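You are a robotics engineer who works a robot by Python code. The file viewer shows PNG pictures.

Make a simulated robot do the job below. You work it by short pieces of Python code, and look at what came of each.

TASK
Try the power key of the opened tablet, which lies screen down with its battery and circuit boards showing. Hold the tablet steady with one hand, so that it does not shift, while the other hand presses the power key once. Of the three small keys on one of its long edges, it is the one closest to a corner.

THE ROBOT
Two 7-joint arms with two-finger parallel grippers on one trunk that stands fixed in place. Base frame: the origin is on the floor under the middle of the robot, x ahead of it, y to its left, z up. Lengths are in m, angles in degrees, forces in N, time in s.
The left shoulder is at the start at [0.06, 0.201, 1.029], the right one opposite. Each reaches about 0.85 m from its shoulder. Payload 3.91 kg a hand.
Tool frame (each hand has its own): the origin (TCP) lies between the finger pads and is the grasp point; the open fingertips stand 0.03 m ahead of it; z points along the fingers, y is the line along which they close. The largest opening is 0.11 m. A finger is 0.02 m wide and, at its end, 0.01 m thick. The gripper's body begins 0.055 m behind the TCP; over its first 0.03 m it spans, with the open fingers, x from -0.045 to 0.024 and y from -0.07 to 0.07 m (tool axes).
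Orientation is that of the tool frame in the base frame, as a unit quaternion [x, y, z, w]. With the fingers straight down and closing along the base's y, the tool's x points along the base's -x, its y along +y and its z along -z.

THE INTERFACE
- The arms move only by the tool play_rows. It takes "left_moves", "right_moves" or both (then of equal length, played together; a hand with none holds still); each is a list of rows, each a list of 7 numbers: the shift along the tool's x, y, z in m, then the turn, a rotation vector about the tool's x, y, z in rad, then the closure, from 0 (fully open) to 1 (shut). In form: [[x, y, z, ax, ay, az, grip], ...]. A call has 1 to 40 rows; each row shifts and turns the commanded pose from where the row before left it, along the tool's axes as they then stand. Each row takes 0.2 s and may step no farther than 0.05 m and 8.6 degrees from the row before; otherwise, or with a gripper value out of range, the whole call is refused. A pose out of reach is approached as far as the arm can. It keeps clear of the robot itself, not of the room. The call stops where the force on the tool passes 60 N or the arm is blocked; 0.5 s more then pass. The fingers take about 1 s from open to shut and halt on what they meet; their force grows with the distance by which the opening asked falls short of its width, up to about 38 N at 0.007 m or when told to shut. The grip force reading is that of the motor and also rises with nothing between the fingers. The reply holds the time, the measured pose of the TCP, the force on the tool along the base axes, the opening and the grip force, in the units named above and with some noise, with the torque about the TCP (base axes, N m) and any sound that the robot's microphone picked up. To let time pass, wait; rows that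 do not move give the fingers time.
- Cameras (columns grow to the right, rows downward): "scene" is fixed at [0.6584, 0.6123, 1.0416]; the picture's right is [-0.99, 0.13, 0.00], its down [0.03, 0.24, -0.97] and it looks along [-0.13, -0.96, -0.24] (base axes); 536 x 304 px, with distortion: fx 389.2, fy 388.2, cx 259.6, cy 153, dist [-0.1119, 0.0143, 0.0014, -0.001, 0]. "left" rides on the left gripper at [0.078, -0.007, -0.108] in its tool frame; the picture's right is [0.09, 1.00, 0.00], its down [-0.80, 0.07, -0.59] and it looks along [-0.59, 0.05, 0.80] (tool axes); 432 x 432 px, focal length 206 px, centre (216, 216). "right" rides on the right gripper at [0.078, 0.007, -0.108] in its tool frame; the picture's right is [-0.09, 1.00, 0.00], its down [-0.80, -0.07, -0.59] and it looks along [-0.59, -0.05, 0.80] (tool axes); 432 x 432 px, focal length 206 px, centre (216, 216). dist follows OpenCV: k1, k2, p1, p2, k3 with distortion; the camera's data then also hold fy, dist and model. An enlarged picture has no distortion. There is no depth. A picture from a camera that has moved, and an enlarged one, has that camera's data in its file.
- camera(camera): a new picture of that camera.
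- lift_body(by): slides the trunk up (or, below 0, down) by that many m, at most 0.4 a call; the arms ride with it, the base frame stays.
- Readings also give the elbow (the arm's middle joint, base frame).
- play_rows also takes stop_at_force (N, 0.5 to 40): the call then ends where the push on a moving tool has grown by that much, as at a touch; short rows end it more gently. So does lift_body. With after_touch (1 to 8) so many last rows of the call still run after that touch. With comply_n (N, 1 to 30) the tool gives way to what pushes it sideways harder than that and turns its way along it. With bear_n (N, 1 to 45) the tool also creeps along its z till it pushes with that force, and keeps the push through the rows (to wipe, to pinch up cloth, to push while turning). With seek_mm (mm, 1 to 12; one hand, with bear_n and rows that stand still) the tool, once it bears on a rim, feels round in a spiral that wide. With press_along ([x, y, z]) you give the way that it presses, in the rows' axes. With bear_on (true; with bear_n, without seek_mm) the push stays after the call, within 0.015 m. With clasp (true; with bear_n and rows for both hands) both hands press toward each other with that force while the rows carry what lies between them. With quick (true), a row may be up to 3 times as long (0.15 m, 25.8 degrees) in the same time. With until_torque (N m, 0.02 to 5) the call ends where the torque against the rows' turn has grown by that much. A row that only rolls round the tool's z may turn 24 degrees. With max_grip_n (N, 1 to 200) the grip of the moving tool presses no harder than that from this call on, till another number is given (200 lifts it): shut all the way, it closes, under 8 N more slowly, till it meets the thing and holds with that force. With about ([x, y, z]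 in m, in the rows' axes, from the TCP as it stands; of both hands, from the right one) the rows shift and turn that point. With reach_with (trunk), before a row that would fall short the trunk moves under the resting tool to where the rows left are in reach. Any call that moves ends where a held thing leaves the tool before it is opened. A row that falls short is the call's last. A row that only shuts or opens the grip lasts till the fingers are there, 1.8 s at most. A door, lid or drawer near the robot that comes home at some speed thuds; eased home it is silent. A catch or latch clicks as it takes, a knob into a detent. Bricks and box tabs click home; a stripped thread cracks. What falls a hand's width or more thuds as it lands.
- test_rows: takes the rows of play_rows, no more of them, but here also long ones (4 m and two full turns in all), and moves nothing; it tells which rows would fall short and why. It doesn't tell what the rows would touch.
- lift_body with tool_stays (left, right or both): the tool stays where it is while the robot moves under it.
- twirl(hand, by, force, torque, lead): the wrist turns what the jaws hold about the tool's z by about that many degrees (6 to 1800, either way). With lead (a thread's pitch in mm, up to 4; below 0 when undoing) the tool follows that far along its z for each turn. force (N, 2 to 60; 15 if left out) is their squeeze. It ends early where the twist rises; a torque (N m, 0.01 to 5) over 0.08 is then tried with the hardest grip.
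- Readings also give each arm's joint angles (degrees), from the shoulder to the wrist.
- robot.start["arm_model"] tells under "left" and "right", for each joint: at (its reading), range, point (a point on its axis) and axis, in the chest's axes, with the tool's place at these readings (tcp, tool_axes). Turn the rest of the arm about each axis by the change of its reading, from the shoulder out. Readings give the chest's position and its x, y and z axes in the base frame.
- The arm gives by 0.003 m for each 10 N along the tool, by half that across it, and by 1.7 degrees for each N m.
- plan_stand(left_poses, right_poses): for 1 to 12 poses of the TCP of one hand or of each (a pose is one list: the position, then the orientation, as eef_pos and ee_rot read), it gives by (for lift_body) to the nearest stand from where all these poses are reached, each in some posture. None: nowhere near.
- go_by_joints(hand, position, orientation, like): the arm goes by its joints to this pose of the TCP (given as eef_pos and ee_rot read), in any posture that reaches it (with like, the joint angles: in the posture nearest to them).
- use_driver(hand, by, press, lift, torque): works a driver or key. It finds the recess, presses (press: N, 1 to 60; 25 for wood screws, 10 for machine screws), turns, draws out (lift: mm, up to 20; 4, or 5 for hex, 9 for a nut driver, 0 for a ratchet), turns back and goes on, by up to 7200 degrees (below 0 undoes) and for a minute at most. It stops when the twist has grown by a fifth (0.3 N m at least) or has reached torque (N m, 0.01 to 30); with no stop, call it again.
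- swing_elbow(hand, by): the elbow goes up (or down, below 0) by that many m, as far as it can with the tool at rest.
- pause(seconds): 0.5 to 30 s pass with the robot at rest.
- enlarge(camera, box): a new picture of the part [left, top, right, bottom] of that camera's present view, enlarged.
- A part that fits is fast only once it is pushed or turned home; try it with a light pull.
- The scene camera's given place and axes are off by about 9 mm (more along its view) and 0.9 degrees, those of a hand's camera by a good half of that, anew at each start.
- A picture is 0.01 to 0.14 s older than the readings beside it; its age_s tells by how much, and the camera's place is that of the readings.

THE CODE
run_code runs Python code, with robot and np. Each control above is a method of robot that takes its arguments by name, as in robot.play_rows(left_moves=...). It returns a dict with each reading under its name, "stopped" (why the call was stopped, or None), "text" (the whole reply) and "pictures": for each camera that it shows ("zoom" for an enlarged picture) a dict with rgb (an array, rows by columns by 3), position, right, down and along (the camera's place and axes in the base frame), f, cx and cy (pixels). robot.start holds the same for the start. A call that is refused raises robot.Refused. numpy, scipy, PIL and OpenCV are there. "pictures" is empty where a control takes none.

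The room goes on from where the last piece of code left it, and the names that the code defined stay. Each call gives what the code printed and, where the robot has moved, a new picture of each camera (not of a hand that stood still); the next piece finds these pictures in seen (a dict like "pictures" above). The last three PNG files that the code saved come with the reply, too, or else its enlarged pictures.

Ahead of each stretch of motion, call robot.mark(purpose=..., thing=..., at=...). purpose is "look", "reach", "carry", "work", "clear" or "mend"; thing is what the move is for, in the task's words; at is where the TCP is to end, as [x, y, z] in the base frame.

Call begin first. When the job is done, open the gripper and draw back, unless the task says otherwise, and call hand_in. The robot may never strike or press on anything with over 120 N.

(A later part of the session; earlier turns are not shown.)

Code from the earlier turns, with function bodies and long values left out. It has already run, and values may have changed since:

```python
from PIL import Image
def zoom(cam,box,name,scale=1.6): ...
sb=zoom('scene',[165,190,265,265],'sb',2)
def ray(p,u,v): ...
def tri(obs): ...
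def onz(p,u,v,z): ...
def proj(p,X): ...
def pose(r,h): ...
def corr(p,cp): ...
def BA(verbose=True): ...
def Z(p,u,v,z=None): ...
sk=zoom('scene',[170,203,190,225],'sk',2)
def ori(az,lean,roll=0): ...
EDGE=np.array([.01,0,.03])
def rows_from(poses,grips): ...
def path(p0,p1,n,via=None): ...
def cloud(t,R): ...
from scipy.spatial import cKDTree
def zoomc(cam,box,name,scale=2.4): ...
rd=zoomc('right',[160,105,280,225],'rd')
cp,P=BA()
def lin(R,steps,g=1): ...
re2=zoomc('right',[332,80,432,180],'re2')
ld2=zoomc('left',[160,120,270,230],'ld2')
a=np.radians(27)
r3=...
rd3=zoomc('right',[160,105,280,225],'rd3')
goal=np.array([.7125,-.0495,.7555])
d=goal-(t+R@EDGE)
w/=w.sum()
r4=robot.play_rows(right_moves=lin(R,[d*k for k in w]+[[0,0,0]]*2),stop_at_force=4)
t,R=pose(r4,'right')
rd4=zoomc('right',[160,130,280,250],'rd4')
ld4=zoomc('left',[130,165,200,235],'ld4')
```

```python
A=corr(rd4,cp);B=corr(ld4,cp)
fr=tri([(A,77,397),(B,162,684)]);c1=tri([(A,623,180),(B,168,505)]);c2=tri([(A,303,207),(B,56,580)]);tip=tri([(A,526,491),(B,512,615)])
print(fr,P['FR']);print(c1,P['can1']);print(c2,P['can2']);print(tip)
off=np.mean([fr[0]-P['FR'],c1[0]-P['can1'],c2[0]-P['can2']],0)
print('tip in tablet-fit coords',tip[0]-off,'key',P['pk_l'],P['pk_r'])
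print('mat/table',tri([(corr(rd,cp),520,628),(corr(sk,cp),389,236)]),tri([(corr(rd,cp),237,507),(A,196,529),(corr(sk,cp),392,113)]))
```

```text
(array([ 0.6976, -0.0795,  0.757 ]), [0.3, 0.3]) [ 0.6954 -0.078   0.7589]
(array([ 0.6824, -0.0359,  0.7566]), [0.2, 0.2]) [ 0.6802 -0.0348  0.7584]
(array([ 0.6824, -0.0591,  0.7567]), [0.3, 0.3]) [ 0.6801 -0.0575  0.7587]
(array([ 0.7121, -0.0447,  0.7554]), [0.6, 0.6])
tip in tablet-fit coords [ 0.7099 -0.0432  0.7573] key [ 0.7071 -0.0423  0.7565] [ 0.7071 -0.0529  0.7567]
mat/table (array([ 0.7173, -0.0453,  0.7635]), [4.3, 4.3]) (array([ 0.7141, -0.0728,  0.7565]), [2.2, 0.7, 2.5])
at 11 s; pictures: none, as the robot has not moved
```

```python
from PIL import ImageDraw
ld5=zoomc('left',[150,195,190,235],'ld5')
t,R=pose(r4,'right')
B5=corr(ld5,cp)
# pixel offset from tablet features in ld4
o4=np.mean([np.array(uv)-proj(B,P[k]) for k,uv in (('FR',(162,684)),('can1',(168,505)),('can2',(56,580)))],0);print(o4)
o5=o4*ld5['f']/ld4['f']
im=Image.open('ld5.png').convert('RGB')
arr=(np.clip((np.asarray(im)/255.)**0.6*1.15,0,1)*255).astype('uint8');im=Image.fromarray(arr);im.save('ld5.png')
dr=ImageDraw.Draw(im)
def L(a,b,c):dr.line([tuple(proj(B5,a)+o5),tuple(proj(B5,b)+o5)],fill=c,width=1)
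T=lambda x,y,z:t+R@np.array([x,y,z])
for y in (-.0105,-.003,0,.003,.0105):L(T(.01,y,.03),T(.01,y,.01),'red')
L(T(.01,-.0105,.03),T(.01,.0105,.03),'red');L(T(.01,.0105,.03),T(-.01,.0105,.03),'red');L(T(-.01,.0105,.03),T(-.01,.0105,.01),'red')
L(T(.01,.006,.03),T(-.01,.006,.03),'yellow');L(T(-.01,.006,.03),T(-.01,.006,.01),'yellow')
L(P['pk_l'],P['pk_r'],'lime')
im.save('ov.png')
```

```text
ld5 2230.0 712.8 226.8 (432, 432, 3)
[ 25.7228 -15.7547]
at 11 s; pictures: ld5.png, ov.png
```

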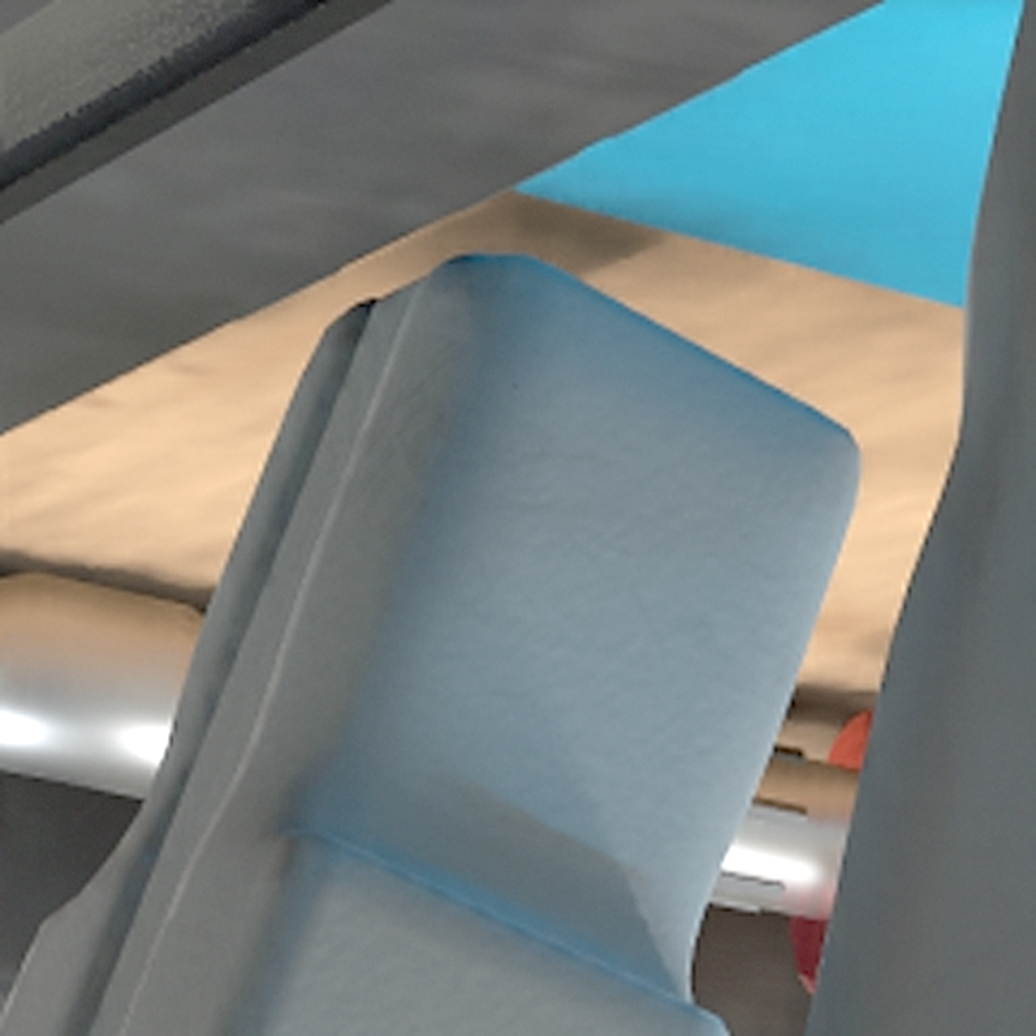

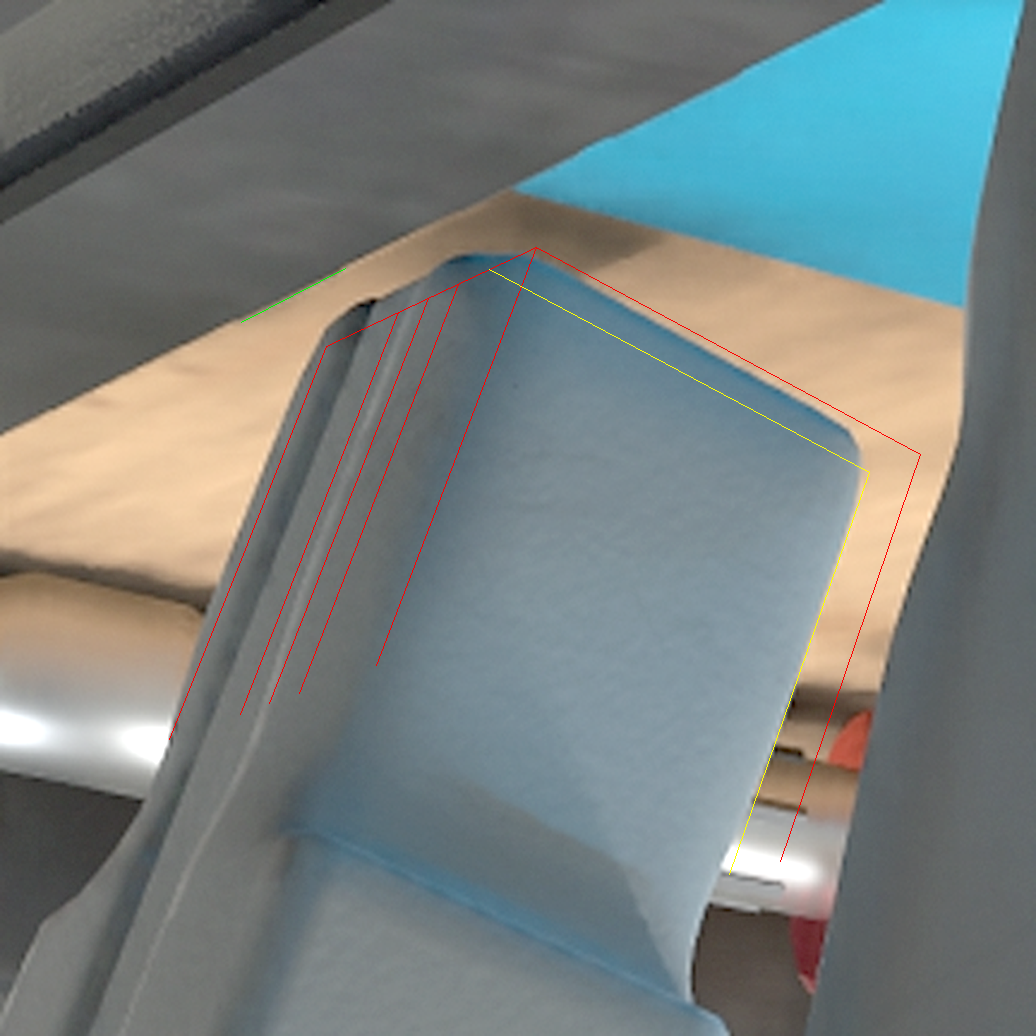

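```python
t,R=pose(r4,'right')
d=np.array([-.003,-.0018,-.001])
robot.mark(purpose='reach',thing='power key',at=[float(v) for v in t+d])
r5=robot.play_rows(right_moves=lin(R,[d/3]*3+[[0,0,0]]*2))
print(r5['text']);t,R=pose(r5,'right');print(t+R@EDGE)
rd5=zoomc('right',[160,130,280,250],'rd5')
rd6=zoomc('right',[195,160,245,210],'rd6')
ld6=zoomc('left',[150,195,190,235],'ld6')
```

```text
time: 12.1
left_eef_pos: [0.6922, 0.0694, 0.79]
left_ee_rot: [0.435, 0.838, -0.151, 0.292]
left_ft_force: [-5.8, 2.1, 16.5]
left_mean force: [-5.36, 2.7, 16.92]
left_still pressing with: 18
left_moment: [-0.04, 0.04, -0.05]
left_width: 0.0001
left_gripper_force: 29.4
left_joint angles: [12.5, 72.8, 26.8, 59.7, -20.8, 30.6, -51.1]
left_elbow: [0.3756, 0.301, 1.0966]
right_eef_pos: [0.7123, -0.0496, 0.7856]
right_ee_rot: [0.001, 0.993, -0.003, 0.12]
right_ft_force: [-0.2, -0.3, -0.8]
right_mean force: [0.23, -0.23, 0.25]
right_moment: [0.03, 0.04, -0.01]
right_width: 0.0
right_gripper_force: 29.6
right_joint angles: [-16.4, 83.3, -16.0, 33.1, -8.5, 55.6, 17.6]
right_elbow: [0.3826, -0.1267, 1.0993]
right joints allow a turn about the tool's z of: [160.0, -200.0]
trunk travel left (down, up): [-0.473, 0.117]
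chest position: [0.0017, 0.0006, 1.0294]
chest axes: [[1.0, 0.0, -0.0015], [0.0, 1.0, -0.0006], [0.0015, 0.0006, 1.0]]
[ 0.7097 -0.0498  0.7541]
rd5 743.3 201.6 309.6 (432, 432, 3)
rd6 1784.0 181.4 483.8 (432, 432, 3)
ld6 2230.0 712.8 226.8 (432, 432, 3)
at 12 s; pictures: scene, right, rd5.png, rd6.png, ld6.png
```

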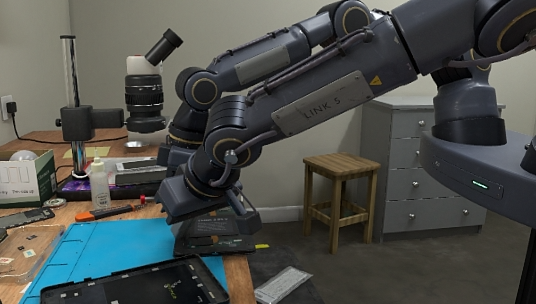

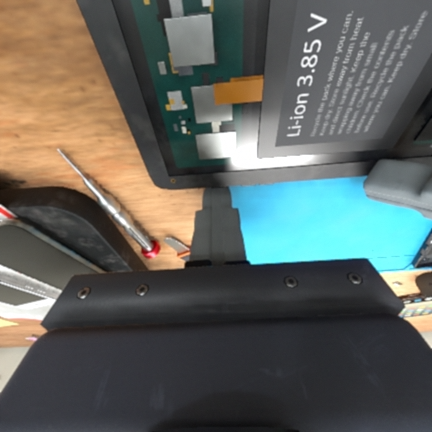

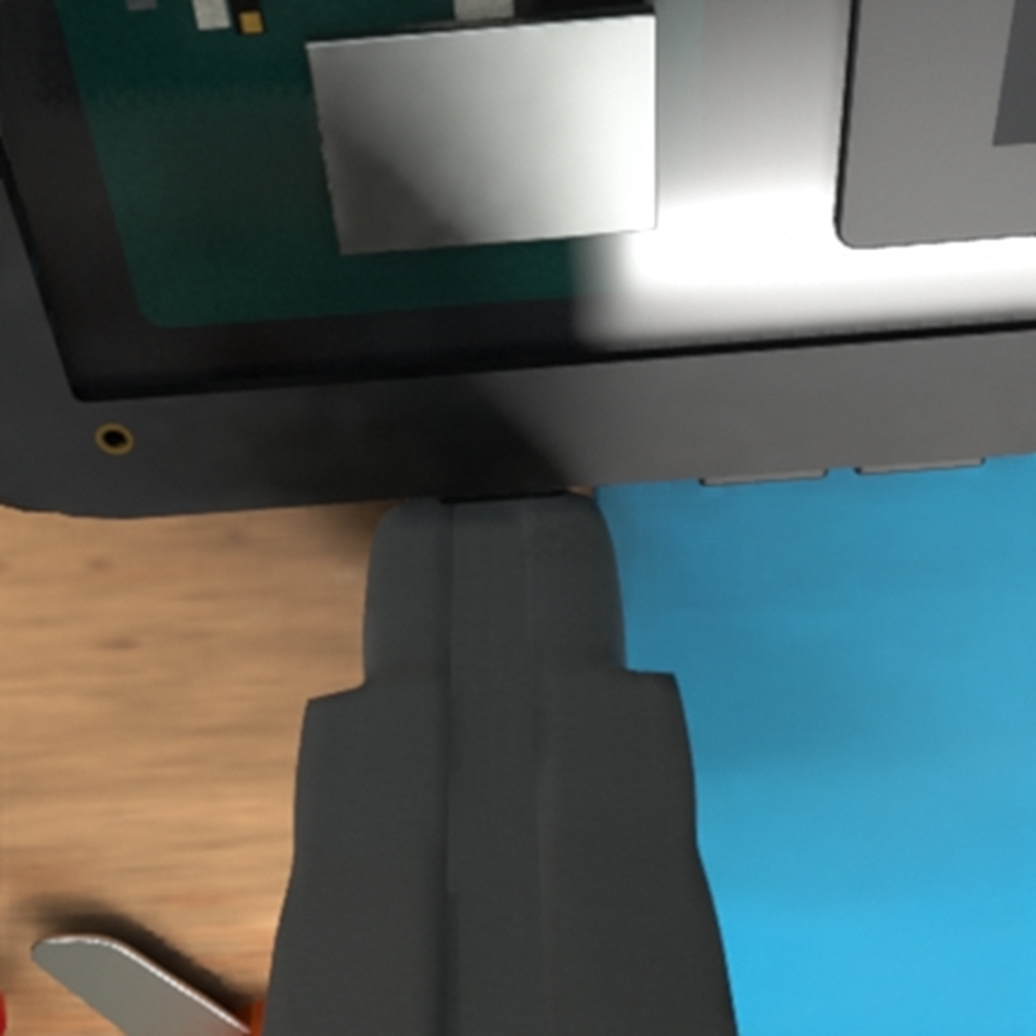

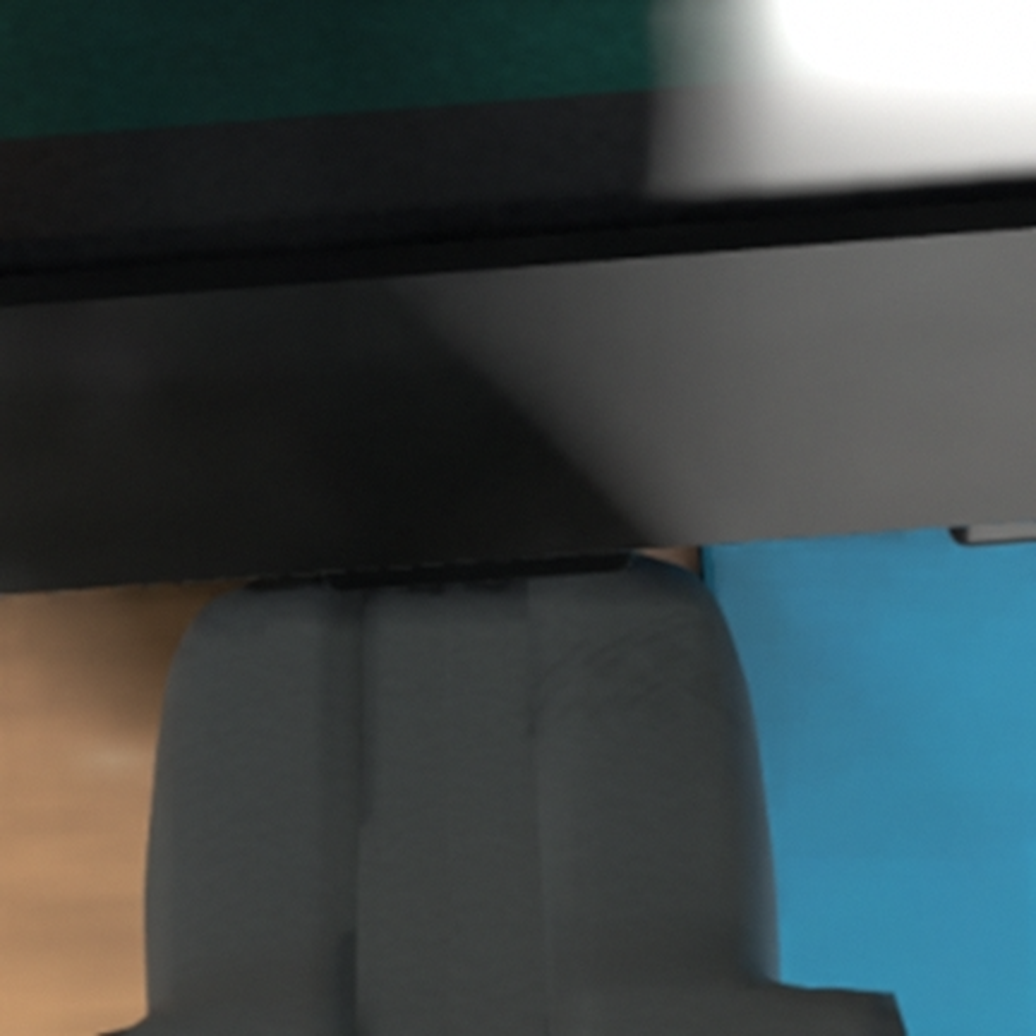

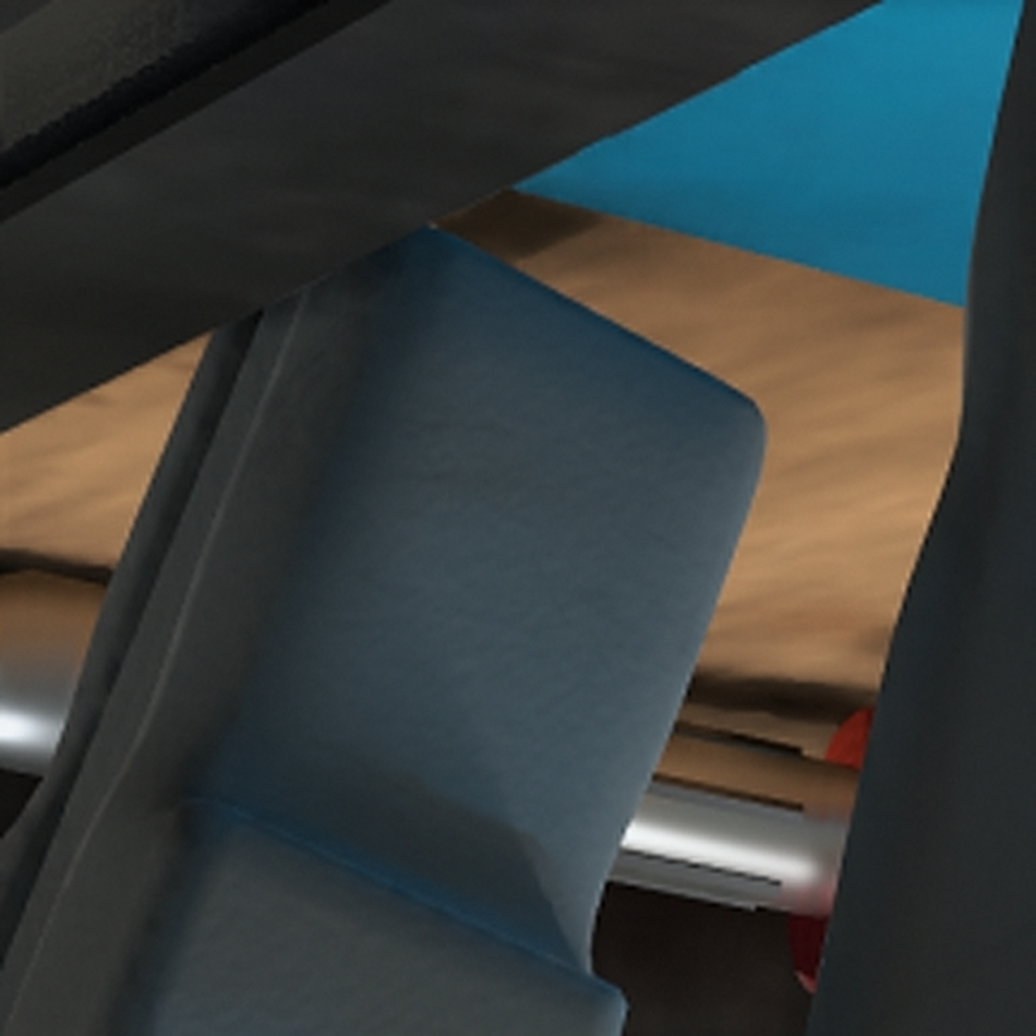

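```python
t,R=pose(r5,'right')
robot.mark(purpose='work',thing='power key',at=[float(v) for v in t+[-.0025,0,0]])
log=[];tot=0;step=.0024;clicked=False
base=set(r5.keys())
while True:
    n=4 if tot==0 else 1
    r=robot.play_rows(right_moves=lin(R,[[-step/n,0,0]]*n+[[0,0,0]]*2));tot+=step;log.append(r)
    f=r['right_mean force']
    print(r['time'],round(tot*1000,1),r['right_eef_pos'],f,r['right_ft_force'],r['left_mean force'],set(r.keys())-base)
    clicked=any(w in r['text'].lower() for w in('click','sound','heard'))
    if clicked or f[0]>4.3 or tot>.005 or r['stopped']:break
    step=.0008 if f[0]<1 else .0005
print(r['text'])
if clicked:
    robot.mark(purpose='clear',thing='power key',at=[float(v) for v in t+[.004,0,0]])
    r6=robot.play_rows(right_moves=lin(R,[[(tot+.004)/3,0,0]]*3))
    print(r6['text'])
rd7=zoomc('right',[195,160,245,210],'rd7')
ld7=zoomc('left',[150,195,190,235],'ld7')
```

```text
13.4 2.4 [0.7119, -0.0483, 0.785] [1.58, 0.2, 0.99] [1.6, 0.9, 1.3] [-5.03, 2.1, 16.47] {'heard'}
time: 13.4
left_eef_pos: [0.6924, 0.0693, 0.7899]
left_ee_rot: [0.435, 0.838, -0.151, 0.292]
left_ft_force: [-5.3, 2.6, 16.5]
left_mean force: [-5.03, 2.1, 16.47]
left_still pressing with: 18
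left_moment: [-0.11, 0.05, -0.06]
left_width: 0.0001
left_gripper_force: 29.8
left_joint angles: [12.5, 72.8, 26.8, 59.7, -20.8, 30.6, -51.1]
left_elbow: [0.3756, 0.301, 1.0966]
right_eef_pos: [0.7119, -0.0483, 0.785]
right_ee_rot: [0.001, 0.993, -0.002, 0.12]
right_ft_force: [1.6, 0.9, 1.3]
right_mean force: [1.58, 0.2, 0.99]
right_moment: [0.03, -0.03, 0.02]
right_width: 0.0
right_gripper_force: 29.4
right_joint angles: [-16.5, 83.0, -16.1, 33.8, -8.5, 55.1, 17.7]
right_elbow: [0.3819, -0.1272, 1.1017]
right joints allow a turn about the tool's z of: [160.0, -200.0]
trunk travel left (down, up): [-0.473, 0.117]
chest position: [0.0018, 0.0006, 1.0295]
chest axes: [[1.0, 0.0001, -0.0016], [-0.0001, 1.0, -0.0006], [0.0016, 0.0006, 1.0]]
heard: click
time: 14.4
left_eef_pos: [0.6925, 0.0692, 0.79]
left_ee_rot: [0.435, 0.838, -0.151, 0.292]
left_ft_force: [-5.4, 2.0, 16.0]
left_still pressing with: 18
left_moment: [-0.08, 0.04, -0.06]
left_width: 0.0001
left_gripper_force: 29.4
left_joint angles: [12.5, 72.9, 26.8, 59.7, -20.8, 30.5, -51.1]
left_elbow: [0.3756, 0.301, 1.0966]
right_eef_pos: [0.7171, -0.0507, 0.7845]
right_ee_rot: [0.001, 0.993, -0.002, 0.119]
right_ft_force: [0.0, -0.4, 0.6]
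right_moment: [0.0, 0.0, 0.0]
right_width: 0.0
right_gripper_force: 29.0
right_joint angles: [-15.7, 84.9, -15.9, 29.7, -8.4, 57.3, 17.2]
right_elbow: [0.3845, -0.1248, 1.0891]
right joints allow a turn about the tool's z of: [160.0, -200.0]
trunk travel left (down, up): [-0.473, 0.117]
chest position: [0.0018, 0.0006, 1.0294]
chest axes: [[1.0, 0.0, -0.0016], [0.0, 1.0, -0.0006], [0.0016, 0.0006, 1.0]]
rd7 1784.0 181.4 483.8 (432, 432, 3)
ld7 2230.0 712.8 226.8 (432, 432, 3)
at 14 s; pictures: scene, right, rd7.png, ld7.png
```

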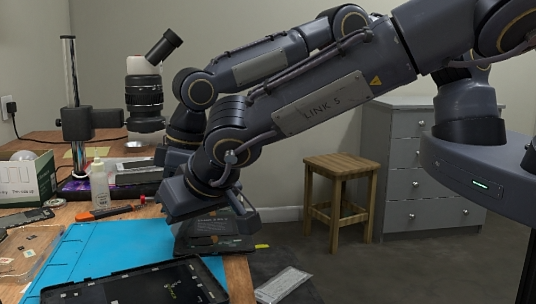

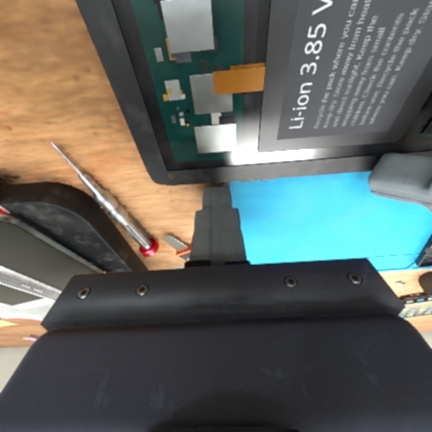

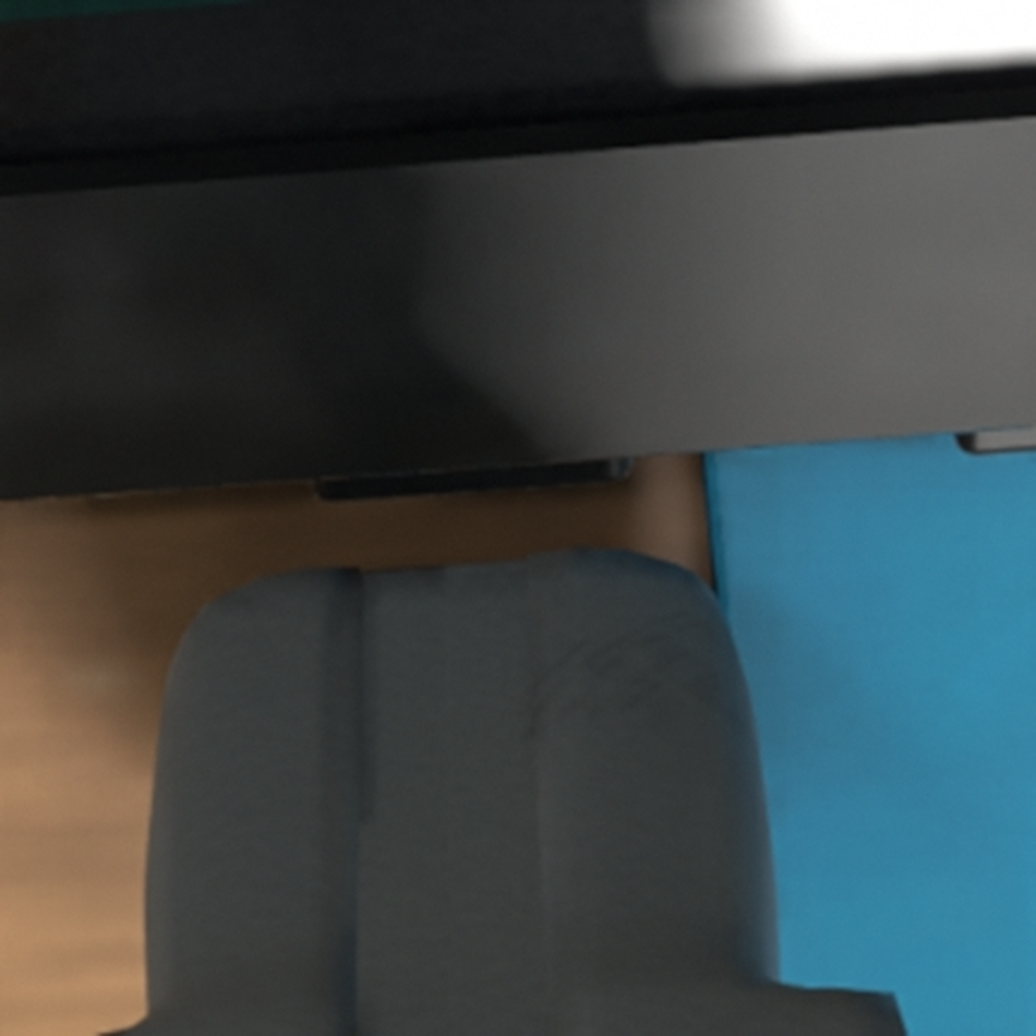

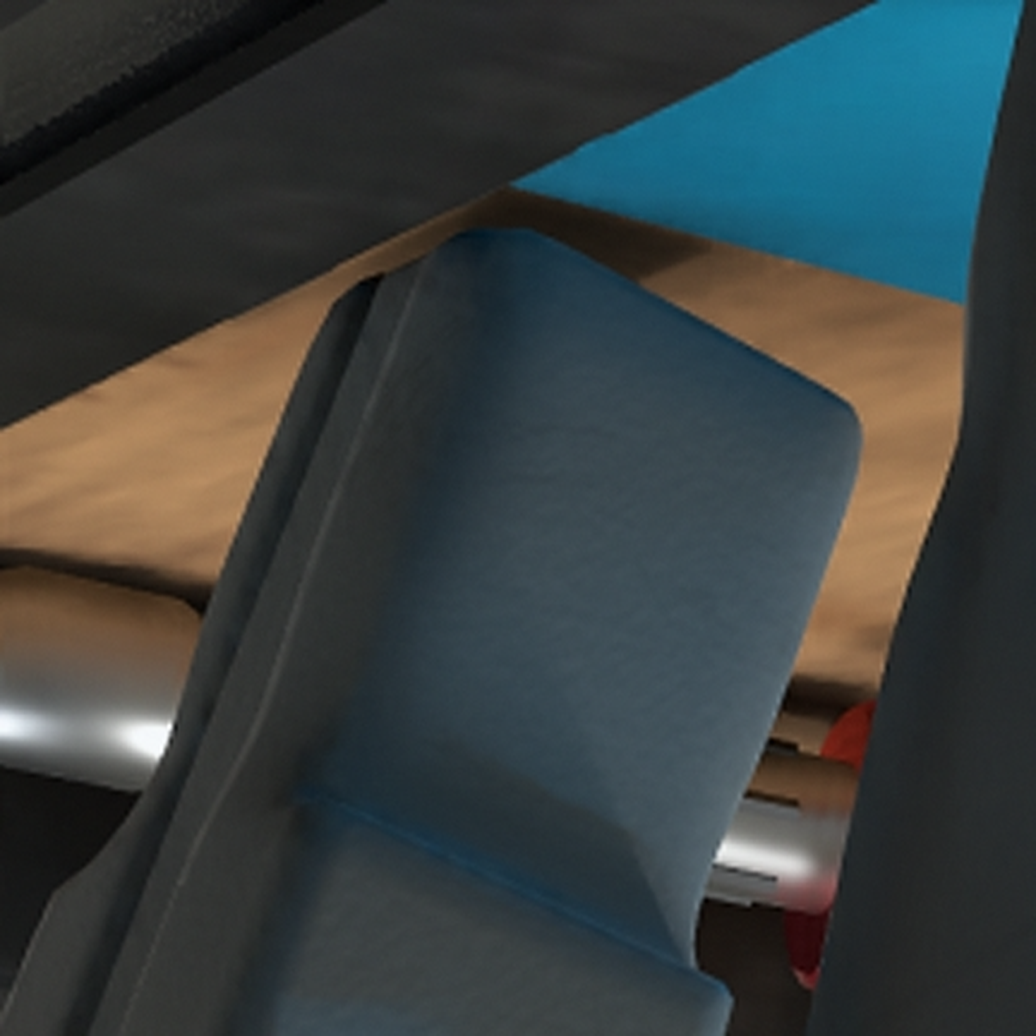

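```python
L6=pose(r6,'left');R6=pose(r6,'right')
eL=(np.array([.62,.14,.92]),ori(-35,28));eR=(np.array([.63,-.12,.92]),ori(0,10))
n=13
pl=path(L6,eL,n,via=L6[0]+[-.008,.012,.09]);pr=path(R6,eR,n,via=R6[0]+[0,0,.09])
g=[1,1,1,1,1,1,.85,.65,.45,.25,.1,0,0]
rl=rows_from(pl,g);rr=rows_from(pr,g)
print([round(float(cKDTree(cloud(*a)).query(cloud(*b))[0].min()),3) for a,b in zip(pl,pr)])
print([(p[0]+p[1]@EDGE).round(4) for p in pr[:5]])
tr=robot.test_rows(left_moves=rl,right_moves=rr)['text'];print(tr)
if 'every row is in reach' in tr:
    robot.mark(purpose='clear',thing='opened tablet',at=[float(v) for v in eL[0]])
    r7=robot.play_rows(left_moves=rl,right_moves=rr);print(r7['text'])
    sb2=zoomc('scene',[165,190,265,265],'sb2',2)
    import cv2
    a=cv2.cvtColor(sb['rgb'],cv2.COLOR_RGB2GRAY).astype('float32');b=cv2.cvtColor(sb2['rgb'],cv2.COLOR_RGB2GRAY).astype('float32')
    for nm,(y0,y1,x0,x1) in {'right end':(55,125,165,355),'left end':(160,240,165,385)}.items():
        print(nm,cv2.phaseCorrelate(a[y0:y1,x0:x1].copy(),b[y0:y1,x0:x1].copy(),cv2.createHanningWindow((x1-x0,y1-y0),cv2.CV_32F)))
```

```text
[0.028, 0.028, 0.029, 0.03, 0.033, 0.037, 0.042, 0.05, 0.063, 0.079, 0.095, 0.11, 0.121, 0.125]
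[array([ 0.7145, -0.0508,  0.753 ]), array([ 0.7144, -0.0508,  0.756 ]), array([ 0.714 , -0.0511,  0.7643]), array([ 0.7126, -0.0521,  0.7765]), array([ 0.7096, -0.0543,  0.7914])]
every row is in reach
time: 17.3
left_eef_pos: [0.6208, 0.1377, 0.9108]
left_ee_rot: [0.293, 0.925, -0.073, 0.23]
left_ft_force: [0.5, -1.0, -0.2]
left_moment: [0.03, 0.0, 0.01]
left_width: 0.1101
left_gripper_force: 0.0
left_joint angles: [1.9, 43.6, 8.8, 83.9, -19.7, 31.6, -21.0]
left_elbow: [0.2943, 0.2909, 1.2555]
right_eef_pos: [0.6317, -0.1198, 0.9207]
right_ee_rot: [0.001, 0.996, 0.002, 0.09]
right_ft_force: [0.3, 0.5, -0.1]
right_moment: [-0.02, 0.01, 0.0]
right_width: 0.11
right_gripper_force: 0.0
right_joint angles: [-20.4, 53.2, -16.8, 66.0, -9.7, 55.4, 14.2]
right_elbow: [0.3142, -0.1828, 1.2553]
left joints allow a turn about the tool's z of: [180.0, -250.0]
right joints allow a turn about the tool's z of: [190.0, -210.0]
trunk travel left (down, up): [-0.473, 0.117]
chest position: [0.0023, 0.0006, 1.0296]
chest axes: [[1.0, 0.0, -0.0026], [0.0, 1.0, -0.0003], [0.0026, 0.0003, 1.0]]
sb2 1552.6 448.3 -148.1 (306, 536, 3)
right end ((-2.807409200489573, -0.23524214760930562), 0.9550235659159996)
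left end ((-3.251763930737681, -0.42579762868661675), 0.9305345730251736)
at 17 s; pictures: scene, right, left, sb2.png
```

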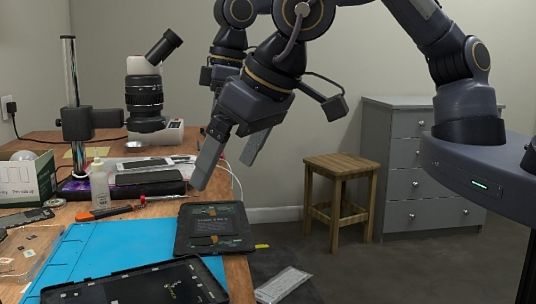

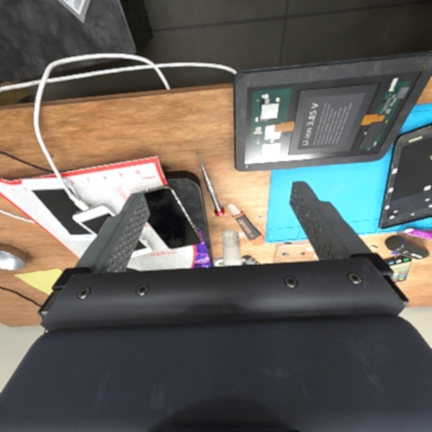

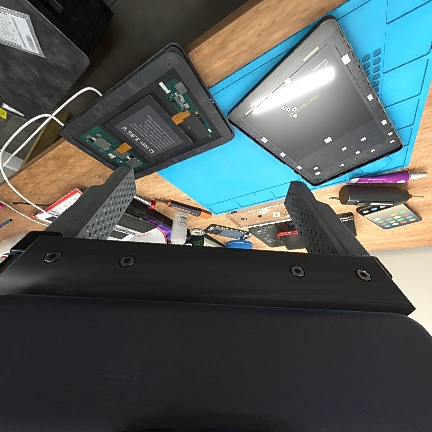

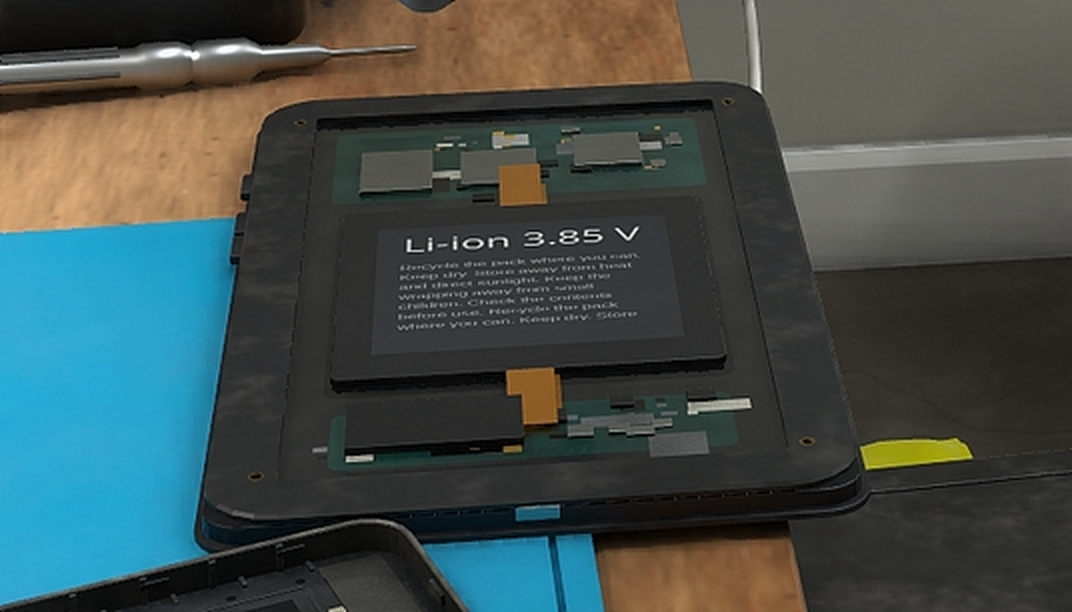

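Request:
hand_in()

```text
Handed in.
```

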